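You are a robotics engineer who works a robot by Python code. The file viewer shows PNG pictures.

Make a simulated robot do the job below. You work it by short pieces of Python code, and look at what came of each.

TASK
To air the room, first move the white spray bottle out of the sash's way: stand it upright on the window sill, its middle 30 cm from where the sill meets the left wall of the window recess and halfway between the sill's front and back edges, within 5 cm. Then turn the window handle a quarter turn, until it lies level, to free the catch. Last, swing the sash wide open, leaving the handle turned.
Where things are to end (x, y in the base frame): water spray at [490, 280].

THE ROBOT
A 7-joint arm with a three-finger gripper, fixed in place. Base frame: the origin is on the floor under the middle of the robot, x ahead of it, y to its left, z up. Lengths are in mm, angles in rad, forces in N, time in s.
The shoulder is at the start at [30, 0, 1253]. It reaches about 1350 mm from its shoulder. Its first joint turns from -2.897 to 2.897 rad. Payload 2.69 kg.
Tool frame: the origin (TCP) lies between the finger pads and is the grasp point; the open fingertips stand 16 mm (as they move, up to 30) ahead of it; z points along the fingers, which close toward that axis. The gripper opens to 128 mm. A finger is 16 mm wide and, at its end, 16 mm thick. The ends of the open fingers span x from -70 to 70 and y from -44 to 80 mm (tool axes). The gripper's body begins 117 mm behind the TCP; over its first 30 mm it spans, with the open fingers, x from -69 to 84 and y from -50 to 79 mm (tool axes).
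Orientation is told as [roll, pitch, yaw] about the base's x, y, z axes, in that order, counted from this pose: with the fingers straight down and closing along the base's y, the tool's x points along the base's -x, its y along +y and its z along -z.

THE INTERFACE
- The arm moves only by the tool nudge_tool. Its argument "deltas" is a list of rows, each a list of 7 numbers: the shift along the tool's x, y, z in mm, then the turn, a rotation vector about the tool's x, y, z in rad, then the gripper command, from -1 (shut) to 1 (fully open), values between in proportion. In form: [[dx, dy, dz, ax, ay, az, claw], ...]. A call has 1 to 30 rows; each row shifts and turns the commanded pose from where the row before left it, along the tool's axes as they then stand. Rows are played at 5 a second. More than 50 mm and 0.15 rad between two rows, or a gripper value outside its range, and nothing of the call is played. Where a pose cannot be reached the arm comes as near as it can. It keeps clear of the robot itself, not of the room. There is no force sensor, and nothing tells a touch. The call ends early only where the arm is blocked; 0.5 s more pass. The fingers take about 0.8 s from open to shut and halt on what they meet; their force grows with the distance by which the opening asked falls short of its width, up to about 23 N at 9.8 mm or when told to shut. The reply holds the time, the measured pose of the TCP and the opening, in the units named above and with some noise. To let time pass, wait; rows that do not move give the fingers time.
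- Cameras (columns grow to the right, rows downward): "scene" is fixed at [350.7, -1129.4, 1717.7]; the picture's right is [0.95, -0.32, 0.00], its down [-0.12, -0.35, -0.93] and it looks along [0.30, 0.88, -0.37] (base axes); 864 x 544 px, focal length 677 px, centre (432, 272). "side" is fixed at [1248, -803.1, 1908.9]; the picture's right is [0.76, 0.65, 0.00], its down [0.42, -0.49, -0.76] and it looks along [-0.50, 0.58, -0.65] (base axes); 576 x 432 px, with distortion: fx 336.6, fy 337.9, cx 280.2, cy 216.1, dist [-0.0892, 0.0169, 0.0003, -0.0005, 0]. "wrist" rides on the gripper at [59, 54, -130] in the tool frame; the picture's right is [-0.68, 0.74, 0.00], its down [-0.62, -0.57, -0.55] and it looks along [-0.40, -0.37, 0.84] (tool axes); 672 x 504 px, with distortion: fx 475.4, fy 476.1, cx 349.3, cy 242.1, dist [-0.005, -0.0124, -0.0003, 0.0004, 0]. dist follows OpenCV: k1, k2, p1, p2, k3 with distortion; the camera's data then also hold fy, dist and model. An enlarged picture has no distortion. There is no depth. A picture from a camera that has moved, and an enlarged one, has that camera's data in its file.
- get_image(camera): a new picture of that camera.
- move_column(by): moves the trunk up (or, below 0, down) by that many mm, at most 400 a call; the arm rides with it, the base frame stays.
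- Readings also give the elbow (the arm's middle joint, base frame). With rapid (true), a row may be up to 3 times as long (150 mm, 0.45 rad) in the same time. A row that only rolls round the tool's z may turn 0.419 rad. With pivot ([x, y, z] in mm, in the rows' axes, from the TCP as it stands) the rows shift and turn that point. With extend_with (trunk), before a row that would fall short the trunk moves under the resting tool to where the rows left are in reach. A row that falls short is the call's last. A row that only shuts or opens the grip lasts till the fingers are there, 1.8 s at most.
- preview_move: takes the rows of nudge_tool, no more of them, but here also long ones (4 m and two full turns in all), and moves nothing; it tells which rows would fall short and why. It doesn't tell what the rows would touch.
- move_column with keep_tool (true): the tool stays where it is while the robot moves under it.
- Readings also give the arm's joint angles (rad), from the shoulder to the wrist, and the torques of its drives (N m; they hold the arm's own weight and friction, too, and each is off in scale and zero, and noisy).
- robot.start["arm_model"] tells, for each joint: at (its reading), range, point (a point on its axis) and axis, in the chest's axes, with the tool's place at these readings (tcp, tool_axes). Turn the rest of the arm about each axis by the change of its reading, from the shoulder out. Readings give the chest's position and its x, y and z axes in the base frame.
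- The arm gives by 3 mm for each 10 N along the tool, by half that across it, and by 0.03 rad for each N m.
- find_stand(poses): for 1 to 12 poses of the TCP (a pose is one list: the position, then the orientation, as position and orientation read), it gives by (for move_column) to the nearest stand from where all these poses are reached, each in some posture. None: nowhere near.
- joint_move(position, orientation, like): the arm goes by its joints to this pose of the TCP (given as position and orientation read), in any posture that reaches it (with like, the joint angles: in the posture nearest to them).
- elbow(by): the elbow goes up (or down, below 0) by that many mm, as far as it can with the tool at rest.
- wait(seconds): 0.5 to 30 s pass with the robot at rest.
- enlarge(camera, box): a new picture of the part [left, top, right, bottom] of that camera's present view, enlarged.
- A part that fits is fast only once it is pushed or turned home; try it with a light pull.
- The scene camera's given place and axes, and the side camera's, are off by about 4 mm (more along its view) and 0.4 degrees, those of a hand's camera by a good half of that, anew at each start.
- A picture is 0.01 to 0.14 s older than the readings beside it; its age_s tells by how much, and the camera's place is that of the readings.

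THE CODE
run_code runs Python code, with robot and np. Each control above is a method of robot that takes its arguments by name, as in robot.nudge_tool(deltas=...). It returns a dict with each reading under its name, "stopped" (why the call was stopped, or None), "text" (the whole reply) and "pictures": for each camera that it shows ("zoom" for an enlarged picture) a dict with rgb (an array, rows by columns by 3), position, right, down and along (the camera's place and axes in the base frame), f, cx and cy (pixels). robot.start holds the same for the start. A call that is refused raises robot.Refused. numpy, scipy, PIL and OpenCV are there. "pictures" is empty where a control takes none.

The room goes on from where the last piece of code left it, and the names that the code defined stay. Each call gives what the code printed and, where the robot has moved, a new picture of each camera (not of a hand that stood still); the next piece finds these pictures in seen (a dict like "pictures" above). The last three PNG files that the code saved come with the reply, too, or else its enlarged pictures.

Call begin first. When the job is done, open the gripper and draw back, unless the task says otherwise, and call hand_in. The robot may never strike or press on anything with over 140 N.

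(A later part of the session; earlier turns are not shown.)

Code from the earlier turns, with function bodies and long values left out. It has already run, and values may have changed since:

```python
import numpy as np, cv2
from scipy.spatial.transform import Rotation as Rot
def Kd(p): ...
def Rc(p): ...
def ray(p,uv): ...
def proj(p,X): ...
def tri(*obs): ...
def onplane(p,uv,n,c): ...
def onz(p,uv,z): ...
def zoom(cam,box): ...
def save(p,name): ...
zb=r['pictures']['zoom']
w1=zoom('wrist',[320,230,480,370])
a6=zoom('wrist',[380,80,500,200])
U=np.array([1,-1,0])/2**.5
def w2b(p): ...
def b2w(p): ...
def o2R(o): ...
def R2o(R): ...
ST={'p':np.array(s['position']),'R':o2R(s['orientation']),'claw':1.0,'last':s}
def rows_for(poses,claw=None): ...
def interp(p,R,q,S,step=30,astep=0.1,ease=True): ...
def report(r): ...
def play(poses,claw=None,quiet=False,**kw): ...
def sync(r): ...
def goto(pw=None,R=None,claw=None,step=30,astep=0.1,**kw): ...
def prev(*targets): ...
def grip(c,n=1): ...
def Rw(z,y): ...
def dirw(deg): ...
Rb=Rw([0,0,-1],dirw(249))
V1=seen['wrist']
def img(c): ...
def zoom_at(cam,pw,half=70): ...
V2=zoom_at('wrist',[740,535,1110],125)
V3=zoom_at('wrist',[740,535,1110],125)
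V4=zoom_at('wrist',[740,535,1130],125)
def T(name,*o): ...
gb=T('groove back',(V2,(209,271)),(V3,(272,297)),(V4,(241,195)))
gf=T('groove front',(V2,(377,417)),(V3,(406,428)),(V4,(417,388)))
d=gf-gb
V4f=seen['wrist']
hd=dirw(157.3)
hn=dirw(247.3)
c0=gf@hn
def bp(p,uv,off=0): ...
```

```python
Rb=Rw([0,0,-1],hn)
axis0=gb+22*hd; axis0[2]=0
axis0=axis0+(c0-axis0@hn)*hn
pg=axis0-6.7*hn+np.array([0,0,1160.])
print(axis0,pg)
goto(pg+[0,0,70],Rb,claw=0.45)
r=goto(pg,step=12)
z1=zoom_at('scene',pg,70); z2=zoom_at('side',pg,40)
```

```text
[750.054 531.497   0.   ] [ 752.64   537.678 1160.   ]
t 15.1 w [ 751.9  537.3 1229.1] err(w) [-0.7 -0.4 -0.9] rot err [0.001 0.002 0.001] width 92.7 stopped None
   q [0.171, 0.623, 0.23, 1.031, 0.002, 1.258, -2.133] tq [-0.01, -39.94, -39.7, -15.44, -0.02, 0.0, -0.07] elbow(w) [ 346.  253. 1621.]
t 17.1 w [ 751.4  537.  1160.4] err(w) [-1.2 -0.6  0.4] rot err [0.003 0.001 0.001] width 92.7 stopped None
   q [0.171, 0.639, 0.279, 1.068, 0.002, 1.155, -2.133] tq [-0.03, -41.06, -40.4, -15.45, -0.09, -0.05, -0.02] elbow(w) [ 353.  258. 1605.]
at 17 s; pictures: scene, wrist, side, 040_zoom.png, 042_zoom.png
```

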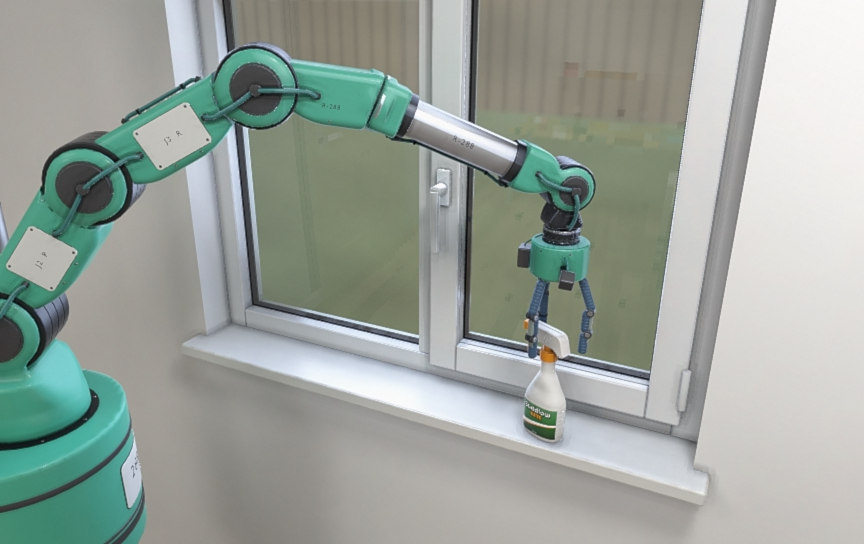

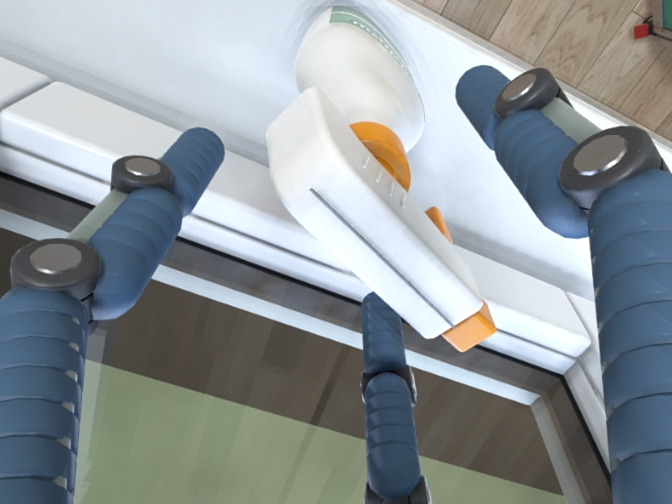

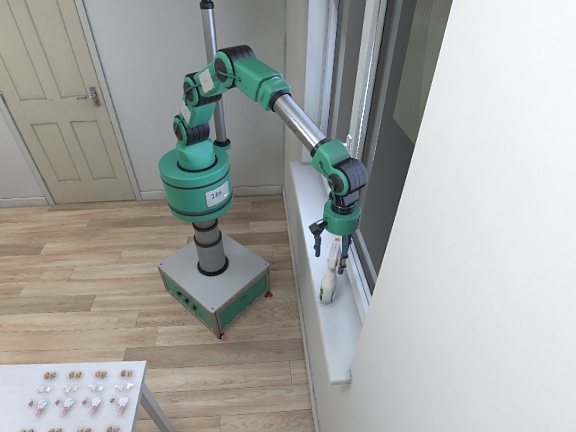

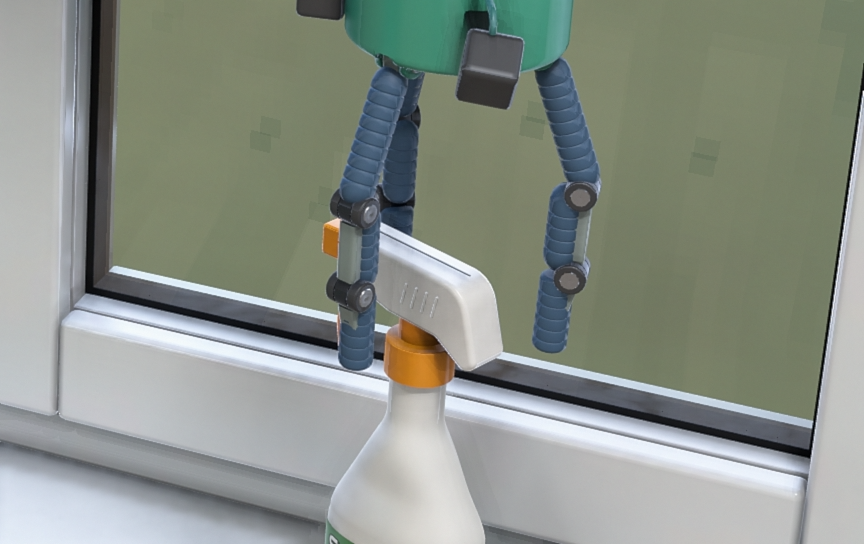

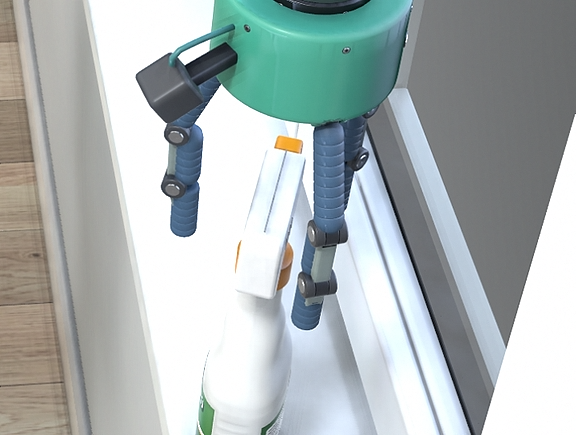

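```python
cl=[0.2,0.0,-0.15,-0.25,-0.32,-0.38,-0.44,-0.5,-0.56,-0.65,-0.8,-1,-1]
r=play([(ST['p'],ST['R'])]*len(cl),cl)
z1=zoom_at('scene',pg-[0,0,80],85); z2=zoom_at('side',pg,40)
```

```text
t 21.8 w [ 751.2  537.6 1161. ] err(w) [-1.5 -0.1  1. ] rot err [-0.003  0.001  0.004] width 36.9 stopped None
   q [0.169, 0.641, 0.278, 1.066, -0.002, 1.157, -2.131] tq [-0.13, -38.67, -37.5, -14.08, -0.05, 0.29, -0.01] elbow(w) [ 355.  259. 1601.]
at 22 s; pictures: scene, wrist, side, 046_zoom.png, 048_zoom.png
```

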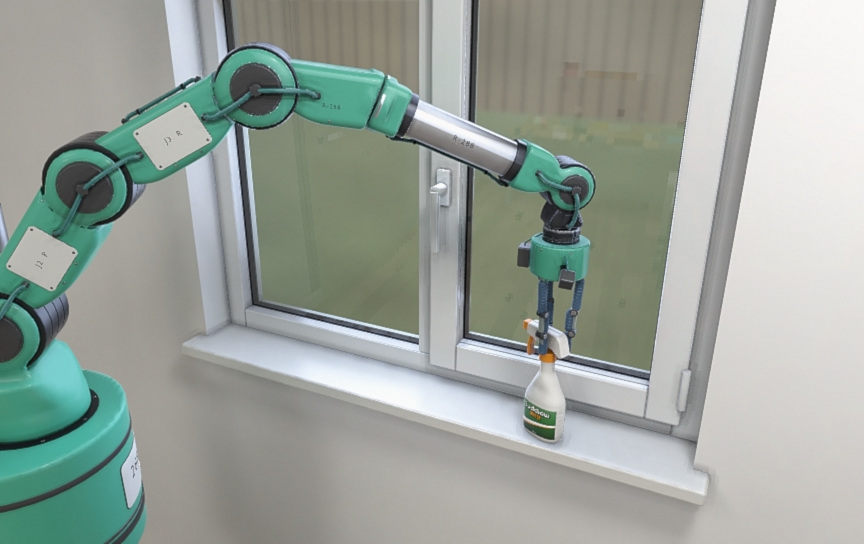

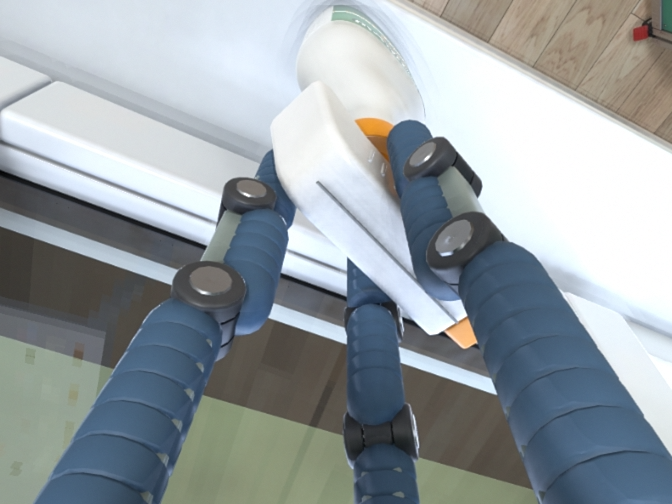

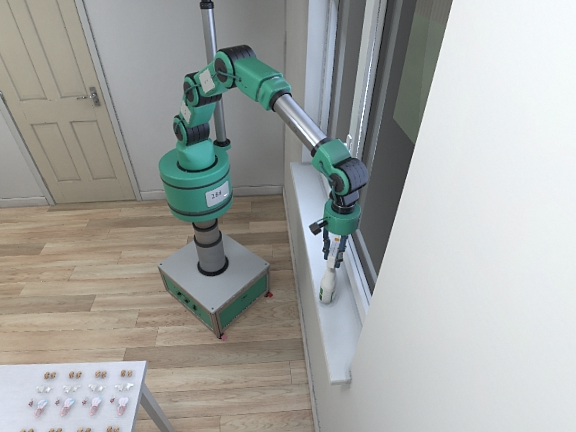

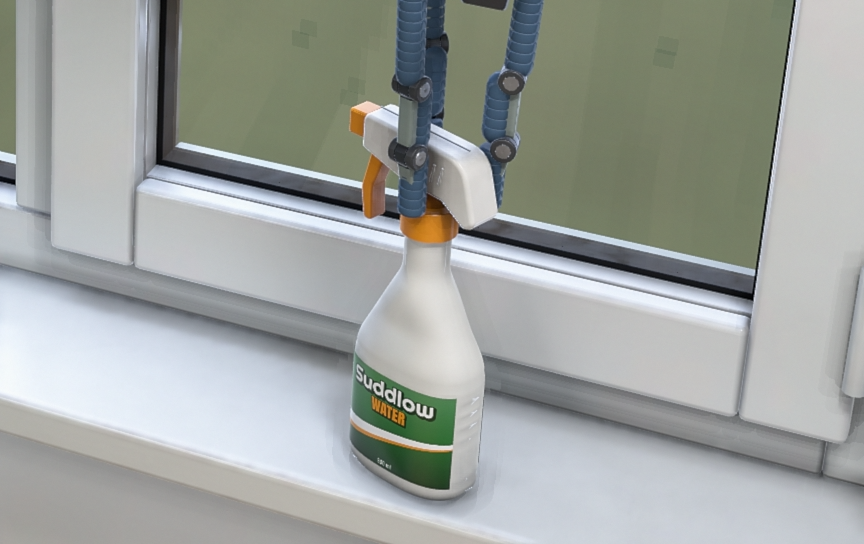

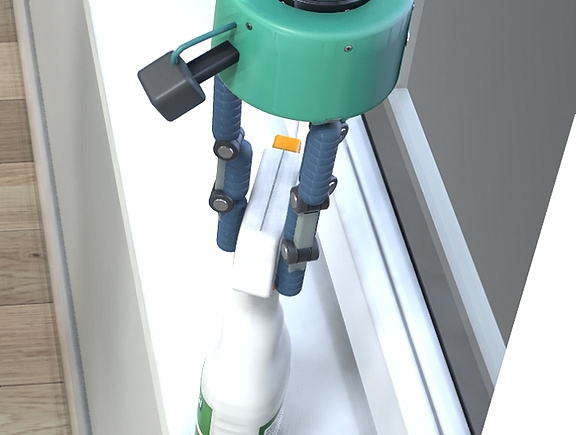

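```python
Wg=seen['wrist']
r=goto(pg+[0,0,20],step=5)
z1=zoom_at('scene',pg-[0,0,80],85)
```

```text
t 23.7 w [ 752.1  537.5 1180.5] err(w) [-0.6 -0.1  0.5] rot err [-0.001  0.     0.004] width 36.9 stopped None
   q [0.169, 0.632, 0.267, 1.059, -0.002, 1.183, -2.133] tq [-0.14, -44.44, -44.1, -17.41, -0.11, 0.01, -0.04] elbow(w) [ 351.  257. 1611.]
at 24 s; pictures: scene, wrist, side, 052_zoom.png
```

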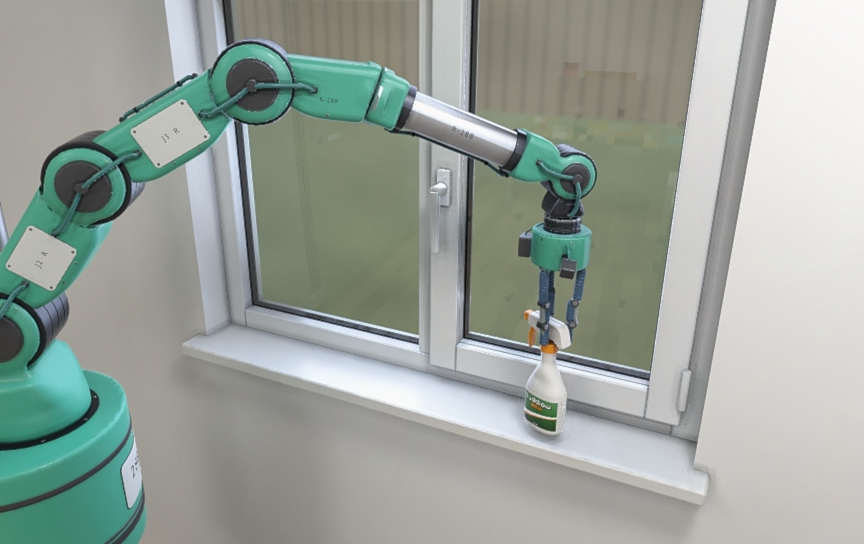

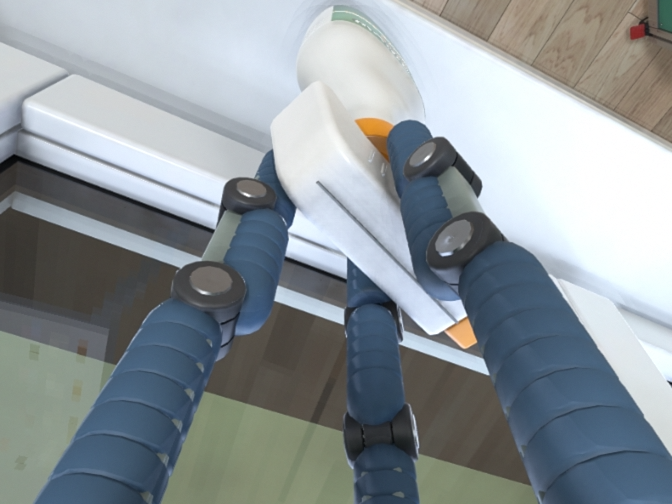

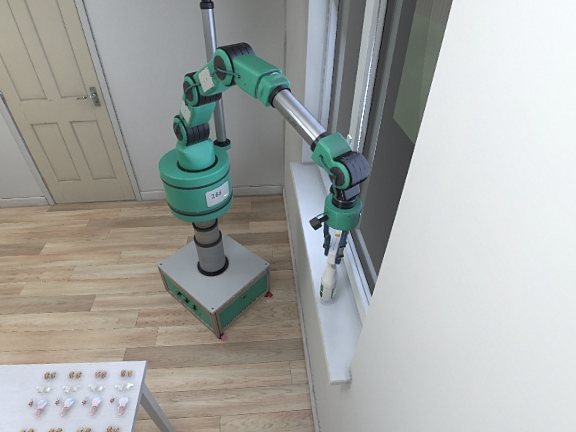

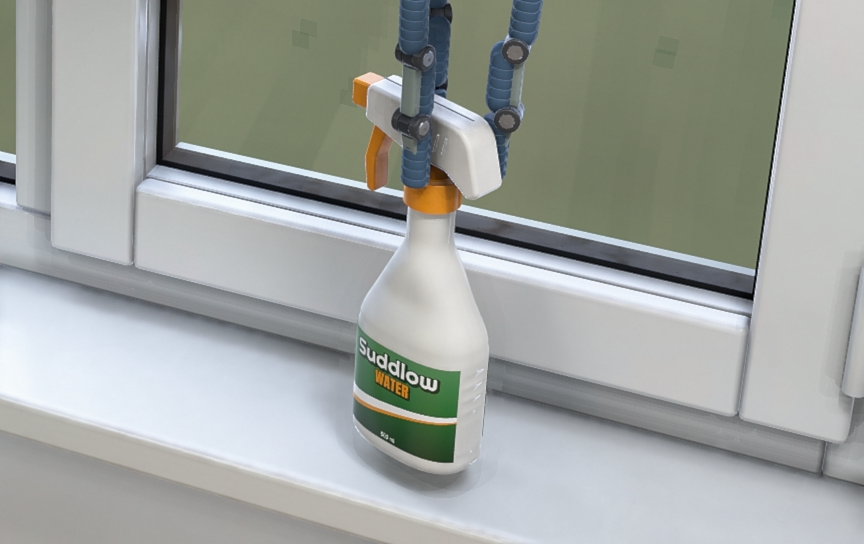

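```python
pt=np.array([167,553,0])+(pg-axis0)
print(pt)
r=prev(([700,465,1190],Rb),([330,465,1190],Rb),(pt+[0,0,30],Rb))
if 'every row is in reach' in r['text']:
    goto([700,465,1190],step=15)
    goto([330,465,1190],step=20)
    r=goto(pt+[0,0,30],step=15)
    z1=zoom_at('scene',pt-[0,0,100],90)
```

```text
[ 169.586  559.181 1160.   ]
every row is in reach
t 26.0 w [ 699.4  464.6 1191.1] err(w) [-0.6 -0.4  1.1] rot err [-0.002 -0.001  0.004] width 36.9 stopped None
   q [0.204, 0.429, 0.346, 1.283, -0.002, 1.084, -2.168] tq [-0.26, -38.22, -42.1, -17.09, -0.25, 0.06, 0.02] elbow(w) [ 305.  205. 1670.]
t 30.7 w [ 328.5  464.6 1189.8] err(w) [-1.5 -0.4 -0.2] rot err [-0.004 -0.001  0.004] width 36.9 stopped None
   q [-0.18, -0.099, 0.497, 1.874, -0.003, 0.871, -1.78] tq [0.22, -21.07, -33.49, -15.0, -0.01, 0.2, -0.06] elbow(w) [  90.  123. 1765.]
t 34.4 w [ 167.8  559.5 1191.6] err(w) [-1.8  0.4  1.6] rot err [-0.004 -0.001  0.004] width 36.9 stopped None
   q [-0.522, -0.066, 0.492, 1.836, -0.002, 0.881, -1.44] tq [0.11, -22.55, -33.75, -15.21, -0.15, -0.01, -0.08] elbow(w) [  55.  150. 1757.]
at 34 s; pictures: scene, wrist, side, 059_zoom.png
```

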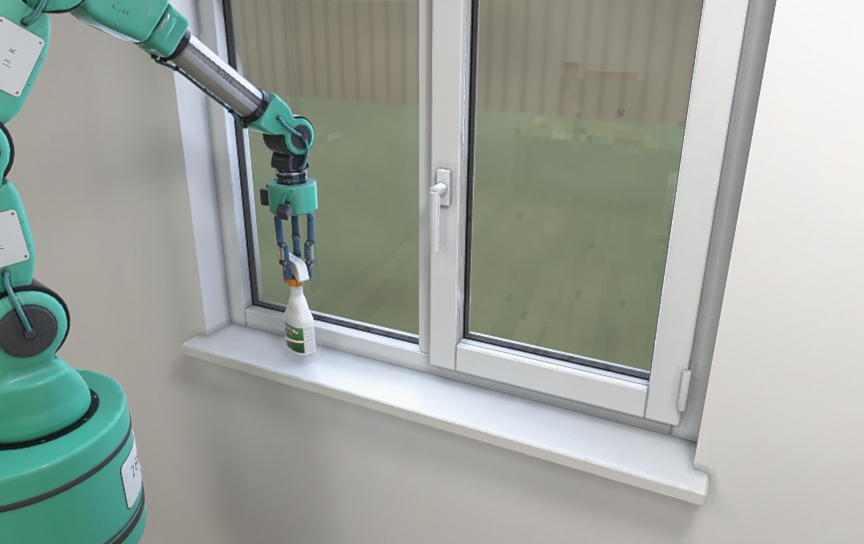

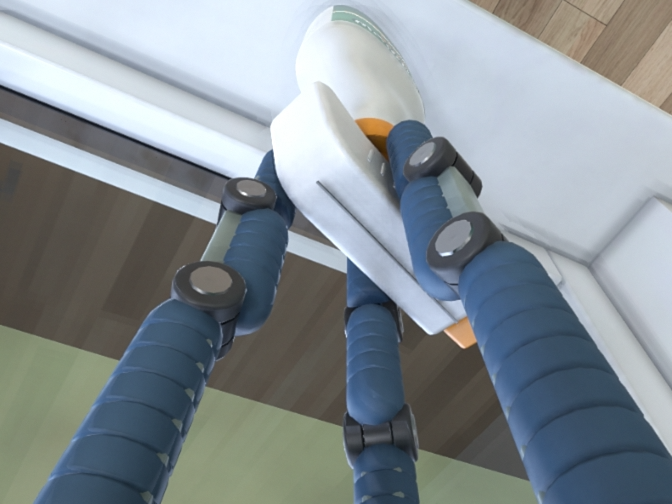

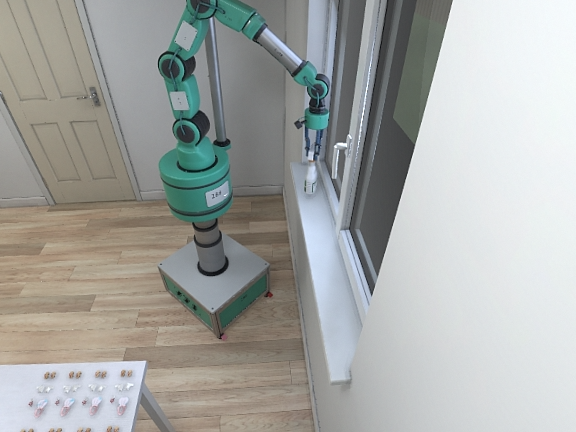

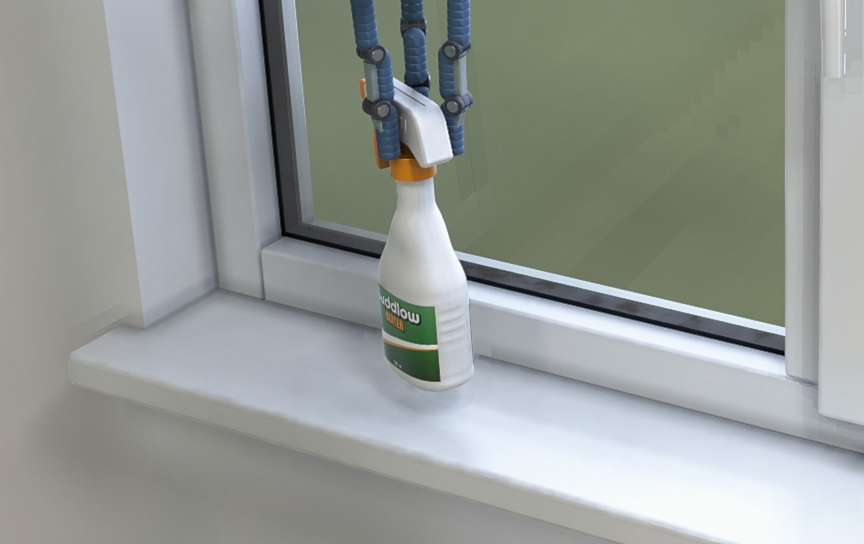

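```python
Wt=seen['wrist']
print('recess front',b2w(onz(Wt,(655,196),948)),'back',b2w(onz(Wt,(591,264),948)),'front edge',b2w(onz(Wt,(560,52),948)),b2w(onz(Wt,(660,106),948)))
goto(pt+[1,0,8],step=8)
for dz in (4,2,0):
    r=goto(pt+[1,0,dz])
```

```text
recess front [-127.784  550.956  948.   ] back [-125.865  633.579  948.   ] front edge [ 26.156 489.47  948.   ] [-72.152 488.223 948.   ]
t 35.9 w [ 167.9  559.5 1167.9] err(w) [-2.7  0.3 -0.1] rot err [-0.004 -0.001  0.004] width 36.9 stopped None
   q [-0.518, -0.051, 0.511, 1.841, -0.002, 0.84, -1.443] tq [-0.23, -22.89, -33.58, -14.9, 0.01, -0.03, -0.04] elbow(w) [  59.  165. 1755.]
t 36.6 w [ 168.2  559.4 1164.9] err(w) [-2.4  0.2  0.9] rot err [-0.004 -0.001  0.004] width 36.9 stopped None
   q [-0.518, -0.047, 0.515, 1.841, -0.002, 0.833, -1.443] tq [0.03, -22.81, -34.2, -14.75, -0.04, -0.05, -0.02] elbow(w) [  61.  166. 1753.]
t 37.1 w [ 169.   558.8 1162.8] err(w) [-1.6 -0.4  0.8] rot err [-0.004 -0.001  0.004] width 36.9 stopped None
   q [-0.517, -0.047, 0.517, 1.843, -0.002, 0.831, -1.443] tq [-0.23, -22.31, -33.76, -15.06, -0.21, -0.05, 0.03] elbow(w) [  61.  166. 1753.]
t 37.6 w [ 169.5  559.3 1160.9] err(w) [-1.1  0.1  0.9] rot err [-0.004 -0.001  0.004] width 36.9 stopped None
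   q [-0.517, -0.044, 0.518, 1.841, -0.002, 0.829, -1.445] tq [0.18, -22.71, -33.55, -14.18, -0.09, -0.12, -0.01] elbow(w) [  59.  169. 1754.]
at 38 s; pictures: scene, wrist, side
```

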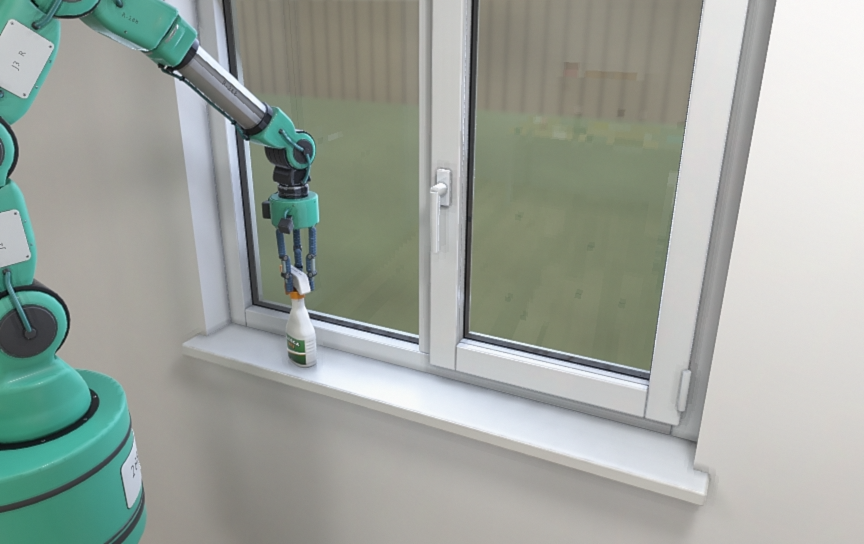

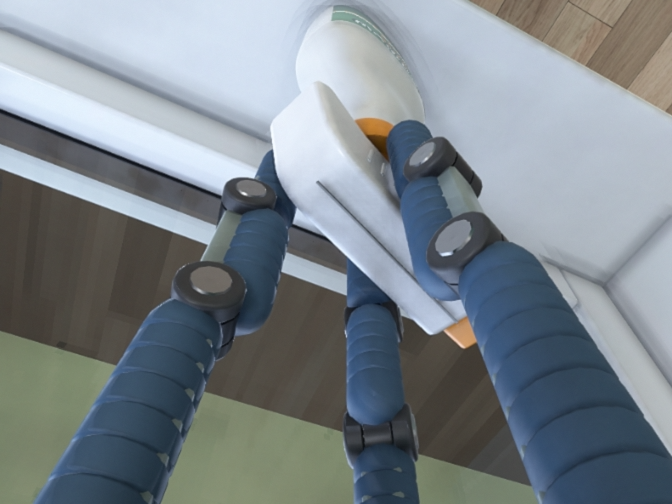

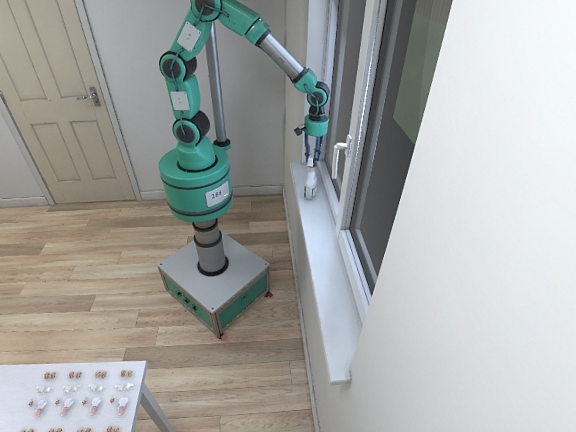

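```python
r=goto(pt+[1,0,-1.5])
cl=[-0.55,-0.48,-0.42,-0.35,-0.25,-0.1,0.1,0.3,0.4,0.4]
r=play([(ST['p'],ST['R'])]*len(cl),cl)
r=goto(pt+[1,0,90],step=15)
z1=zoom_at('scene',pt-[0,0,100],90)
```

```text
t 38.1 w [ 169.7  559.6 1160.8] err(w) [-0.9  0.4  2.3] rot err [-0.007  0.002  0.004] width 36.9 stopped None
   q [-0.517, -0.042, 0.517, 1.84, -0.002, 0.831, -1.445] tq [-0.84, -21.23, -30.53, -12.62, 0.04, -0.15, 0.0] elbow(w) [  63.  169. 1752.]
t 41.9 w [ 168.9  559.3 1159.3] err(w) [-1.7  0.1  0.8] rot err [ 0.002  0.005 -0.007] width 89.7 stopped None
   q [-0.515, -0.045, 0.52, 1.845, 0.005, 0.822, -1.445] tq [-0.07, -20.56, -30.68, -12.94, -0.15, 0.1, 0.01] elbow(w) [  63.  169. 1752.]
t 44.2 w [ 168.6  559.3 1250. ] err(w) [-1.9  0.1  0. ] rot err [ 0.003  0.004 -0.007] width 90.0 stopped None
   q [-0.515, -0.099, 0.44, 1.812, 0.005, 0.99, -1.443] tq [0.22, -18.47, -30.12, -14.59, 0.02, 0.13, -0.03] elbow(w) [  49.  125. 1772.]
at 44 s; pictures: scene, wrist, side, 070_zoom.png
```

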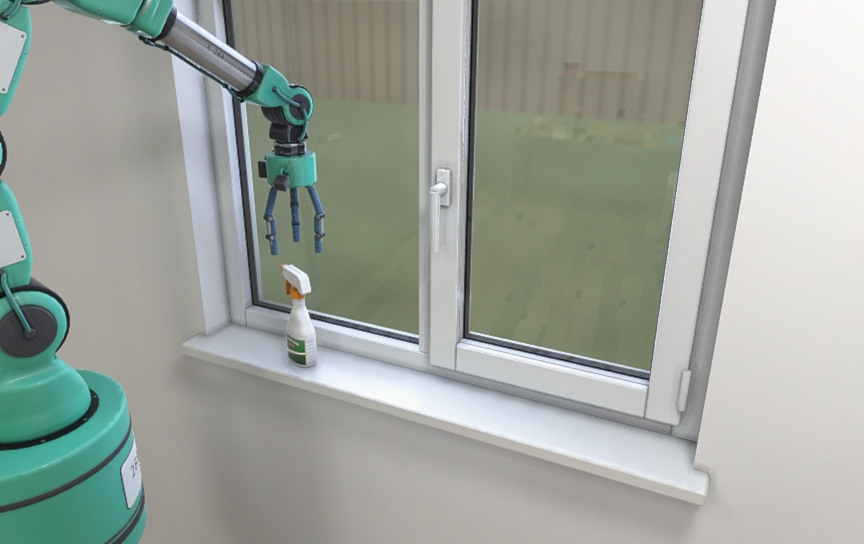

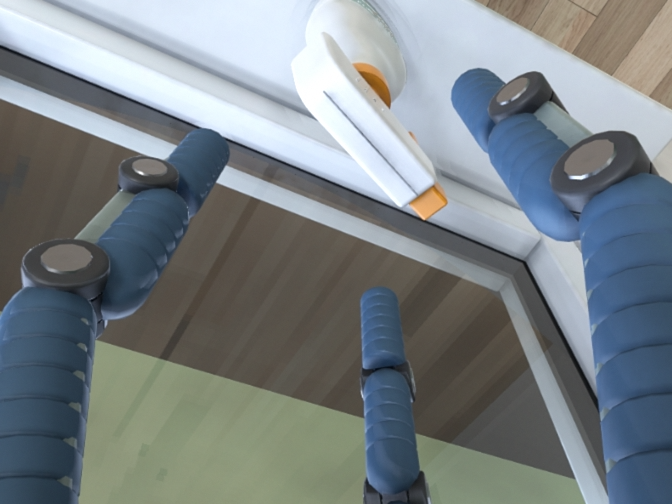

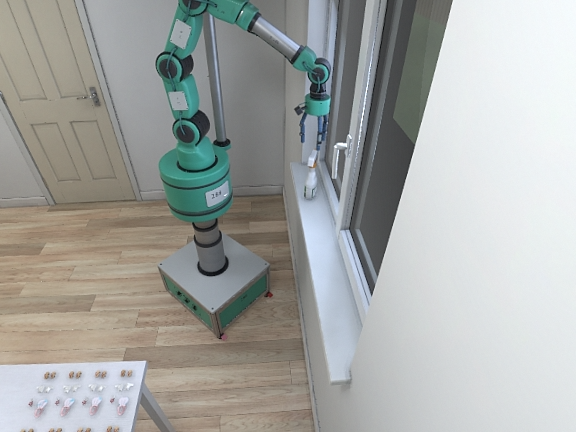

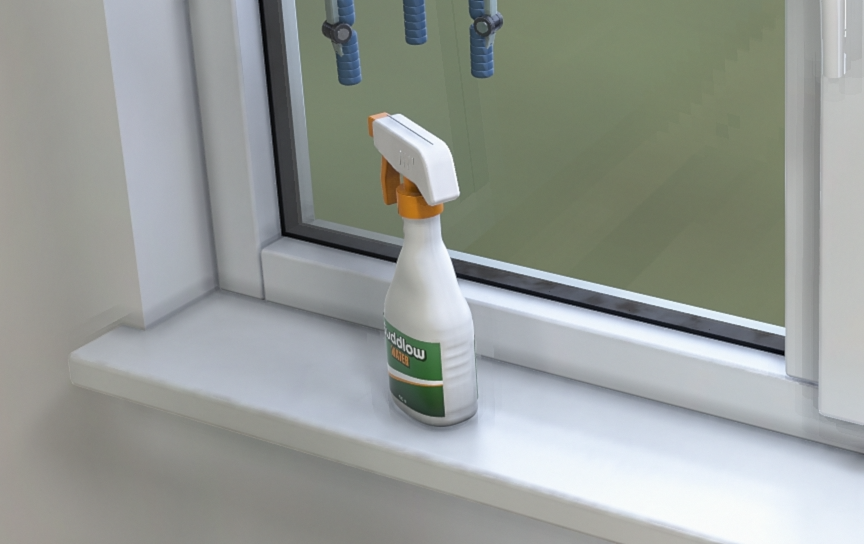

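```python
am=robot.start['arm_model']
AT=np.array(am['at']);PTS=np.array(am['point']);AX=np.array(am['axis']);RNG=np.array(am['range'])
AX=AX/np.linalg.norm(AX,axis=1)[:,None]
def fk(q,chest=np.array([1.2,0.6,1252.6])):
    R=np.eye(3);t=np.zeros(3);J=[]
    for i in range(7):
        J.append(R@PTS[i]+t+chest)
        Ri=Rot.from_rotvec(AX[i]*(q[i]-AT[i])).as_matrix()
        t=t+R@(PTS[i]-Ri@PTS[i]);R=R@Ri
    return R@np.array(am['tcp'])+t+chest,R@np.array(am['tool_axes']).T,np.array(J)
from scipy.optimize import least_squares
def ik(pw,R,q0,dz=0):
    ch=np.array([1.2,0.6,1252.6+dz]);q0=np.clip(q0,RNG[:,0]+1e-3,RNG[:,1]-1e-3)
    def f(q):
        p,S,_=fk(q,ch);return np.r_[p-w2b(pw),300*Rot.from_matrix(S@R.T).as_rotvec(),3*(q-q0)]
    o=least_squares(f,q0,bounds=(RNG[:,0],RNG[:,1]));return o.x,np.linalg.norm(o.fun[:6])
q=np.array(ST['last']['joint angles']);print(b2w(fk(q)[0]), ST['last']['chest position'])
for name,y in (('y=+u',[1,0,0]),('y=-u',[-1,0,0]),('y=up',[0,0,1]),('y=down',[0,0,-1])):
    for q0 in ([0.2,0,0.5,1.8,1.3,1.0,0],[0.2,0,0.5,1.8,-1.6,-1.0,0],[0.2,0,0.5,1.8,-1.3,1.0,0]):
        qq,e=ik([496,570,1330],Rw([0,1,0],y),np.array(q0));print(name,qq,round(e,1))
```

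```text
[ 169.128  559.135 1249.596] [1.2, 0.5, 1252.6]
y=+u [0.272 0.07  0.563 1.904 2.006 1.288 0.541] 0.0
y=+u [ 0.272 -0.243  1.07   1.57  -1.178 -1.231 -2.465] 0.1
y=+u [-0.212 -1.02   1.658  1.393 -2.862  0.276 -0.32 ] 218.8
y=-u [ 0.272 -0.255  1.089  1.557  1.962  1.229 -2.459] 0.1
y=-u [ 0.272  0.075  0.556  1.909 -1.136 -1.289  0.539] 0.0
y=-u [ 0.272  0.018  0.651  1.849 -1.141 -1.279  0.56 ] 0.1
y=up [ 0.272 -0.059  0.777  1.768  1.991  1.266 -0.98 ] 0.1
y=up [ 0.272  0.158  0.414  1.995 -1.128 -1.3    2.084] 0.1
y=up [ 0.272 -0.152  0.926  1.669  1.978  1.249 -0.939] 0.2
y=down [0.272 0.155 0.418 1.992 2.013 1.3   2.085] 0.1
y=down [ 0.272 -0.052  0.765  1.776 -1.15  -1.268 -0.983] 0.1
y=down [ 0.272 -0.132  0.894  1.69  -1.16  -1.253 -0.949] 0.1
at 44 s; pictures: none, as the robot has not moved
```

```python
Rh=Rw([0,1,0],[1,0,0])
def simpath(poses,q=None,every=4):
    q=np.array(ST['last']['joint angles']) if q is None else q
    dz=ST['last']['chest position'][2]-1252.6
    for i,(p,R) in enumerate(poses):
        q,e=ik(b2w(p),R,q,dz)
        if i%every==0 or i==len(poses)-1:
            J=b2w(fk(q,np.array([1.2,0.6,1252.6+dz]))[2]);print(i,q.round(2),round(e,1),'elb',J[3].round(0),'wr',J[5].round(0))
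    return q
pA=w2b([330,420,1330]);pB=w2b([496,440,1330])
path=interp(ST['p'],ST['R'],pA,ST['R'])+interp(pA,ST['R'],pB,Rh)
simpath(path)
r=prev(([330,420,1330],ST['R']),([496,440,1330],Rh))
```

```text
0 [-0.5  -0.11  0.44  1.82  0.    0.99 -1.46] 0.0 elb [  50.  122. 1773.] wr [ 176.  554. 1533.]
4 [-0.35 -0.18  0.42  1.86  0.    1.05 -1.61] 0.0 elb [  47.   77. 1781.] wr [ 241.  497. 1566.]
8 [-0.17 -0.22  0.39  1.87  0.    1.11 -1.79] 0.0 elb [  38.   46. 1786.] wr [ 313.  435. 1601.]
12 [-0.13 -0.26  0.39  1.88 -0.02  1.06 -1.88] 0.0 elb [  28.   31. 1787.] wr [ 321.  410. 1609.]
16 [-0.11 -0.38  0.43  1.99 -0.08  0.75 -2.1 ] 0.0 elb [  -6.  -12. 1782.] wr [ 291.  358. 1593.]
20 [-0.03 -0.49  0.49  2.09  0.07  0.41 -2.54] 0.0 elb [ -34.  -37. 1772.] wr [ 282.  300. 1555.]
24 [ 0.05 -1.4   1.66  1.49  0.31  0.53 -3.  ] 18.7 elb [ -94.  -83. 1556.] wr [ 282.  260. 1508.]
28 [-0.04 -1.44  1.66  1.61  0.16  0.2  -3.  ] 93.9 elb [ -92. -102. 1549.] wr [ 248.  269. 1459.]
32 [ 0.43 -0.73  1.27  1.73 -1.33 -1.01 -2.06] 0.0 elb [  17.   20. 1672.] wr [ 410.  168. 1381.]
36 [ 0.5  -0.57  1.38  1.5  -1.37 -1.34 -2.31] 0.0 elb [  99.   45. 1643.] wr [ 489.  160. 1333.]
37 [ 0.5  -0.56  1.39  1.48 -1.38 -1.36 -2.33] 0.0 elb [ 106.   47. 1640.] wr [ 496.  160. 1330.]
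would fall short: row 2 (row 2: joint 3, 7 at its end (1 is at the shoulder); short by 85.0 mm and 1.187 rad; another posture of the arm reaches the last pose; with extend_with the robot looks for a place from which the rows are in reach)
at 44 s; pictures: scene, wrist, side
```

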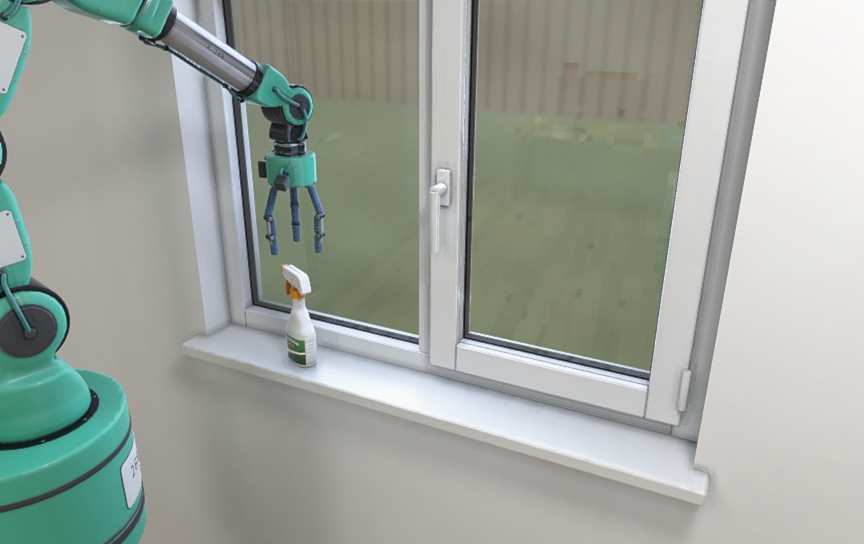

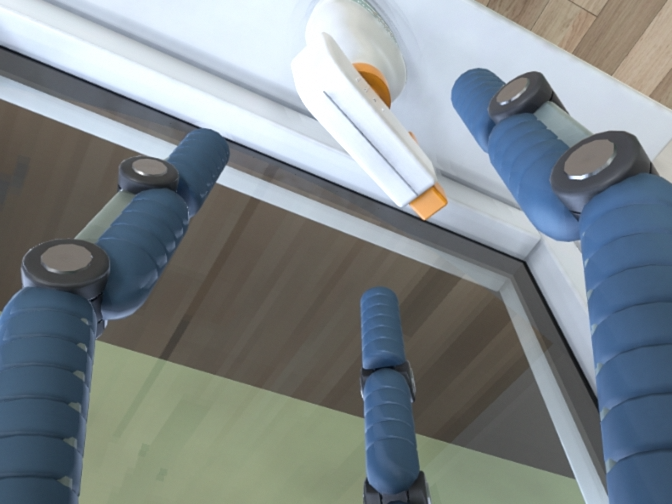

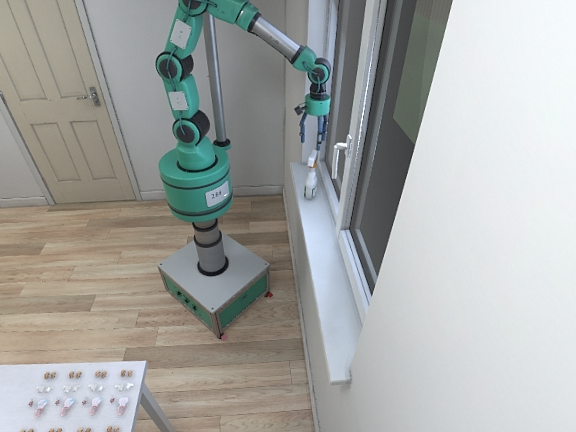

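```python
def chain(targets,step=30,astep=0.1):
    p,R=ST['p'],ST['R'];out=[]
    for pw,S in targets:
        q=w2b(pw);out+=interp(p,R,q,S,step,astep);p,R=q,S
    return out
tg=[([330,420,1330],ST['R']),([560,300,1330],Rw([0,0,-1],dirw(90))),([560,430,1330],Rw([0,1,0],[0,0,1])),([496,440,1330],Rh)]
simpath(chain(tg,30,0.12),every=5)
r=prev(*tg)
if 'every row is in reach' in r['text']:
    r=play(chain(tg,30,0.12))
```

```text
0 [-0.5  -0.11  0.44  1.82  0.    0.99 -1.46] 0.0 elb [  50.  122. 1773.] wr [ 176.  554. 1533.]
5 [-0.31 -0.19  0.41  1.86  0.    1.06 -1.65] 0.0 elb [  45.   68. 1783.] wr [ 259.  482. 1574.]
10 [-0.13 -0.23  0.38  1.86  0.    1.13 -1.83] 0.0 elb [  36.   41. 1787.] wr [ 330.  420. 1610.]
15 [-0.04 -0.21  0.38  1.84  0.    1.13 -1.46] 0.0 elb [  44.   47. 1787.] wr [ 368.  400. 1610.]
20 [ 0.06 -0.18  0.37  1.81  0.    1.13 -0.99] 0.0 elb [  59.   55. 1786.] wr [ 416.  375. 1610.]
25 [ 0.15 -0.14  0.37  1.77 -0.    1.14 -0.51] 0.0 elb [  78.   64. 1784.] wr [ 464.  350. 1610.]
30 [ 0.23 -0.09  0.36  1.72 -0.    1.14 -0.02] 0.0 elb [ 102.   72. 1780.] wr [ 512.  325. 1610.]
35 [ 0.3  -0.03  0.36  1.67 -0.    1.15  0.45] 0.0 elb [ 129.   78. 1775.] wr [ 557.  302. 1610.]
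40 [ 0.4  -0.09  0.39  1.71  0.34  1.03  0.22] 0.0 elb [ 117.   61. 1777.] wr [ 560.  240. 1597.]
45 [ 0.53 -0.14  0.53  1.77  1.01  1.02 -0.33] 0.0 elb [ 127.   49. 1763.] wr [ 560.  161. 1517.]
50 [ 0.57 -0.1   0.71  1.77  1.58  1.28 -0.79] 0.0 elb [ 187.   58. 1726.] wr [ 560.  139. 1387.]
55 [ 0.55 -0.04  0.76  1.77  1.76  1.43 -0.83] 0.0 elb [ 219.   70. 1706.] wr [ 556.  151. 1330.]
60 [ 0.53 -0.03  0.7   1.85  1.78  1.43 -0.34] 0.0 elb [ 212.   71. 1717.] wr [ 534.  154. 1330.]
65 [ 0.52 -0.02  0.64  1.94  1.8   1.42  0.16] 0.0 elb [ 204.   72. 1728.] wr [ 513.  157. 1330.]
70 [ 0.5  -0.02  0.59  2.    1.81  1.42  0.55] 0.0 elb [ 197.   73. 1735.] wr [ 496.  160. 1330.]
every row is in reach
t 59.7 w [ 493.7  439.4 1331.1] err(w) [-2.3 -0.6  1.1] rot err [ 0.002 -0.     0.001] width 90.1 stopped None
   q [0.501, -0.005, 0.578, 2.012, 1.817, 1.424, 0.536] tq [-0.26, -20.59, -29.07, -10.8, 1.51, 2.03, -0.05] elbow(w) [ 198.   74. 1740.]
at 60 s; pictures: scene, wrist, side
```

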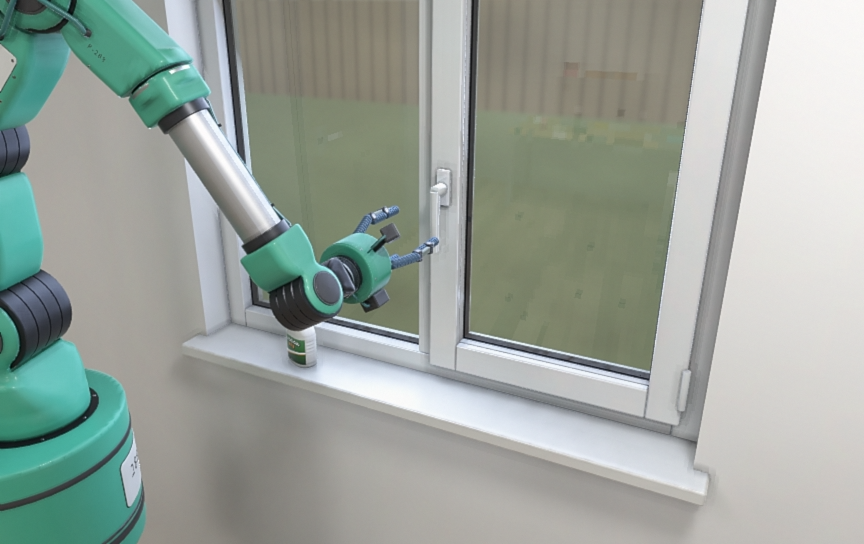

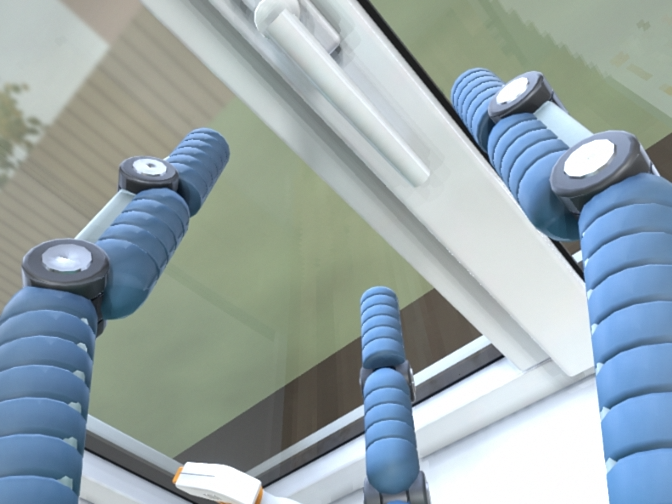

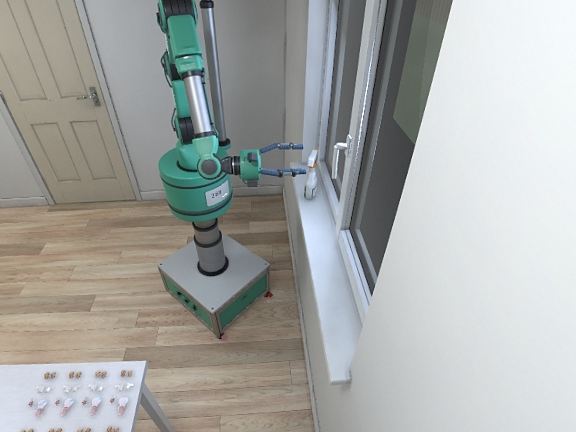

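```python
hc=[496,580,1340]
goto([440,480,1390],claw=1.0);H1=zoom_at('wrist',hc,150)
goto([560,490,1380]);H2=zoom_at('wrist',hc,150)
goto([496,500,1370]);H3=zoom_at('wrist',hc,170)
```

```text
t 61.4 w [ 437.1  480.5 1390.7] err(w) [-2.9  0.5  0.7] rot err [ 0.003 -0.002 -0.002] width 128.1 stopped None
   q [0.38, -0.14, 0.529, 2.1, 1.904, 1.33, 0.611] tq [0.03, -15.75, -27.75, -12.08, 1.33, 2.1, -0.03] elbow(w) [ 122.   61. 1769.]
t 63.5 w [ 558.4  490.2 1381.7] err(w) [-1.6  0.2  1.7] rot err [ 0.004 -0.001 -0.001] width 127.7 stopped None
   q [0.449, 0.068, 0.503, 1.868, 1.834, 1.356, 0.675] tq [0.21, -23.19, -31.39, -12.12, 1.66, 1.8, -0.01] elbow(w) [ 215.   87. 1739.]
t 65.0 w [ 493.8  500.5 1371.1] err(w) [-2.2  0.5  1.1] rot err [ 0.005 -0.002  0.   ] width 127.7 stopped None
   q [0.387, -0.021, 0.536, 1.979, 1.899, 1.335, 0.606] tq [0.07, -20.28, -29.96, -12.11, 1.39, 2.1, -0.02] elbow(w) [ 179.   84. 1751.]
at 65 s; pictures: scene, wrist, side, 081_zoom.png, 084_zoom.png, 087_zoom.png
```

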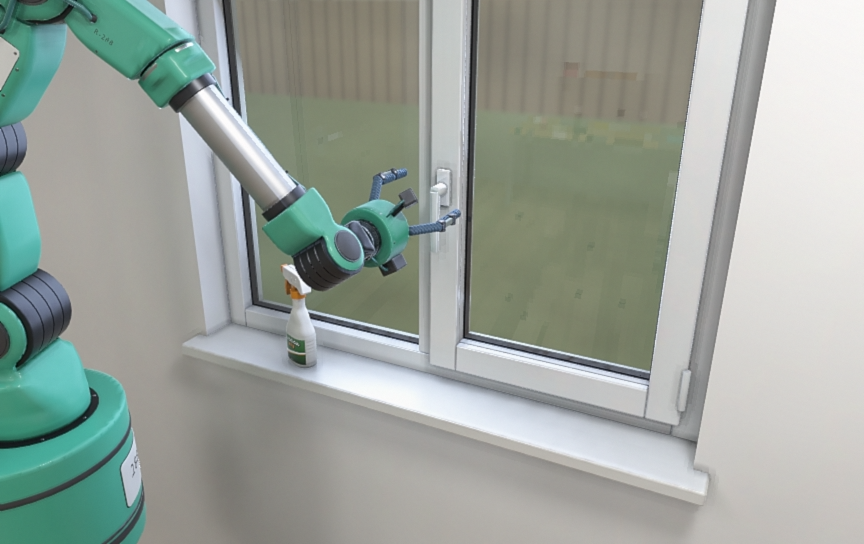

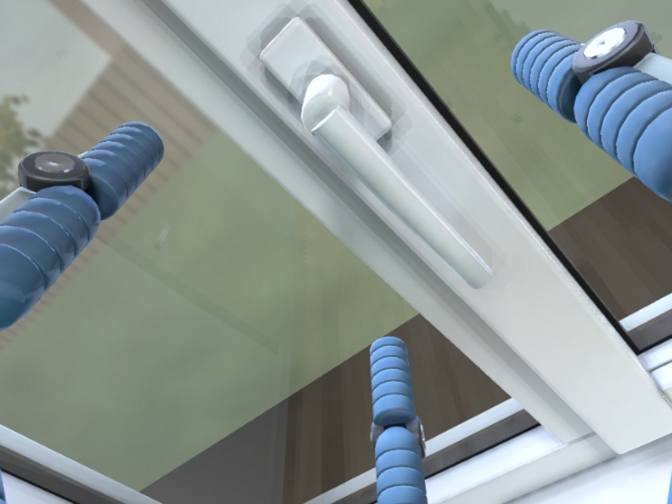

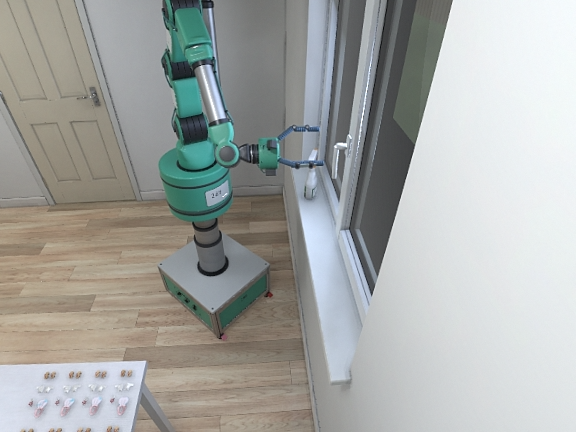

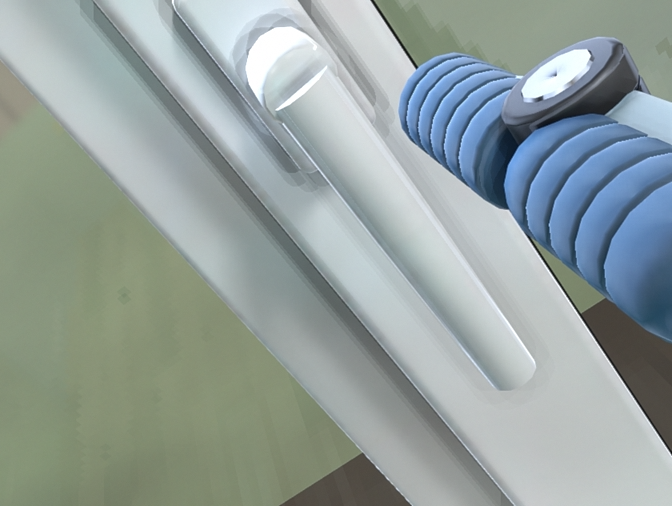

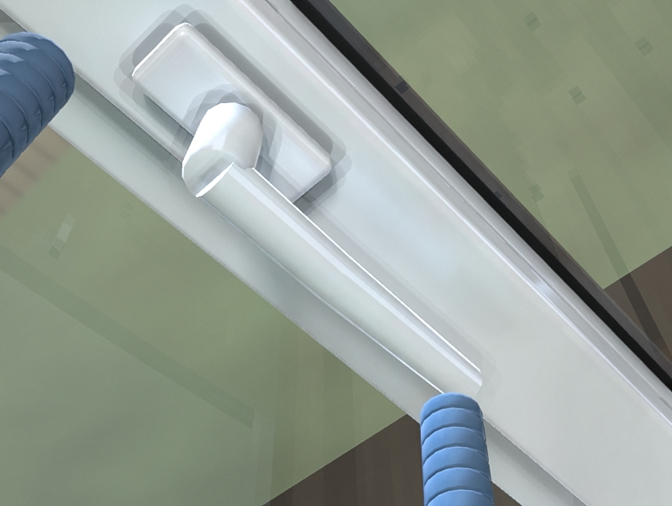

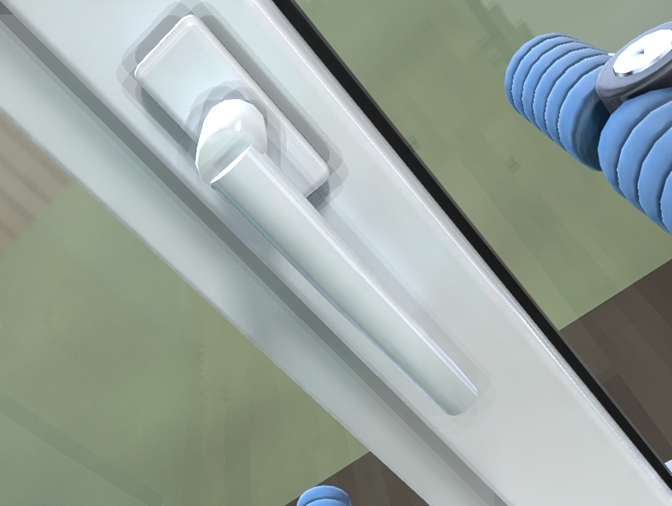

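```python
T('lever top L',(H1,(277,110)),(H2,(196,196)),(H3,(212,183)))
T('lever top R',(H1,(328,66)),(H2,(235,163)),(H3,(251,146)))
T('plate TL',(H1,(174,2)),(H2,(134,74)),(H3,(137,72)))
T('plate TR',(H2,(184,24)),(H3,(190,15)))
T('plate BR',(H2,(329,165)),(H3,(327,172)))
T('tip R',(H1,(535,366)),(H3,(477,397)),(H2,(482,381)))
T('tip L',(H1,(499,389)),(H3,(447,412)))
T('hub front',(H1,(296,78)),(H2,(207,172)),(H3,(221,158)),(w1,(372,308)))
# from above (w1): intersect with plane a=496
for n_,uv in {'hub base':(510,313),'hub front':(380,313),'lever front top':(360,305),'tip front':(335,60),'tip back':(377,55),'mid front':(343,200),'mid back':(397,200),'top back':(413,270)}.items():
    print(n_,b2w(onplane(w1,uv,U,494)).round(1))
H3f=seen['wrist']
T('sash BL',(H3f,(617,452)),(a6,(234,259)),(V1,(365,283)))
```

```text
lever top L [ 487.7  564.2 1388.8] [0.2 1.  0.8]
lever top R [ 503.5  565.9 1388.2] [0.4 0.8 0.7]
plate TL [ 483.1  606.4 1422. ] [1.  1.3 0.3]
plate TR [ 507.4  608.6 1422.3] [0.5 0.5]
plate BR [ 507.7  603.7 1356.4] [0.7 0.7]
tip R [ 501.1  568.  1269.2] [0.2 1.5 1.4]
tip L [ 488.6  568.4 1268.7] [0.1 0.1]
hub front [ 493.9  567.9 1390.4] [2.2 1.7 0.4 3.1]
hub base [ 494.   606.7 1386. ]
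hub front [ 494.   569.9 1387.7]
lever front top [ 494.   564.6 1384.7]
tip front [ 494.   568.6 1261.4]
tip back [ 494.   583.4 1257.4]
mid front [ 494.   564.2 1337.7]
mid back [ 494.   580.8 1336.8]
top back [ 494.   581.5 1369. ]
sash BL [463.1 616.5 987. ] [1.6 0.9 2.5]
at 65 s; pictures: none, as the robot has not moved
```

```python
hub=np.array([495.4,572,1389.])
ph=hub+np.array([-5.5+1.5,0,-78])
goto(ph+[0,-70,0],claw=0.1)
r=goto(ph,step=12)
za=zoom_at('side',ph+[0,0,20],35); Wa=img('wrist'); save(Wa,'wa.png'); save(za,'za.png')
```

```text
t 66.1 w [ 488.6  502.  1310.8] err(w) [-2.8  0.  -0.2] rot err [ 0.004 -0.002  0.001] width 70.7 stopped None
   q [0.38, 0.04, 0.597, 1.969, 1.927, 1.372, 0.496] tq [-0.1, -22.29, -30.49, -10.59, 1.13, 2.11, -0.04] elbow(w) [ 217.  105. 1726.]
t 68.3 w [ 489.   572.2 1311.4] err(w) [-2.4  0.2  0.4] rot err [ 0.003 -0.002  0.   ] width 70.7 stopped None
   q [0.262, 0.087, 0.588, 1.904, 2.028, 1.304, 0.496] tq [-0.16, -23.61, -31.06, -11.08, 1.35, 2.08, -0.06] elbow(w) [ 224.  139. 1718.]
at 68 s; pictures: scene, wrist, side, wa.png, za.png
```

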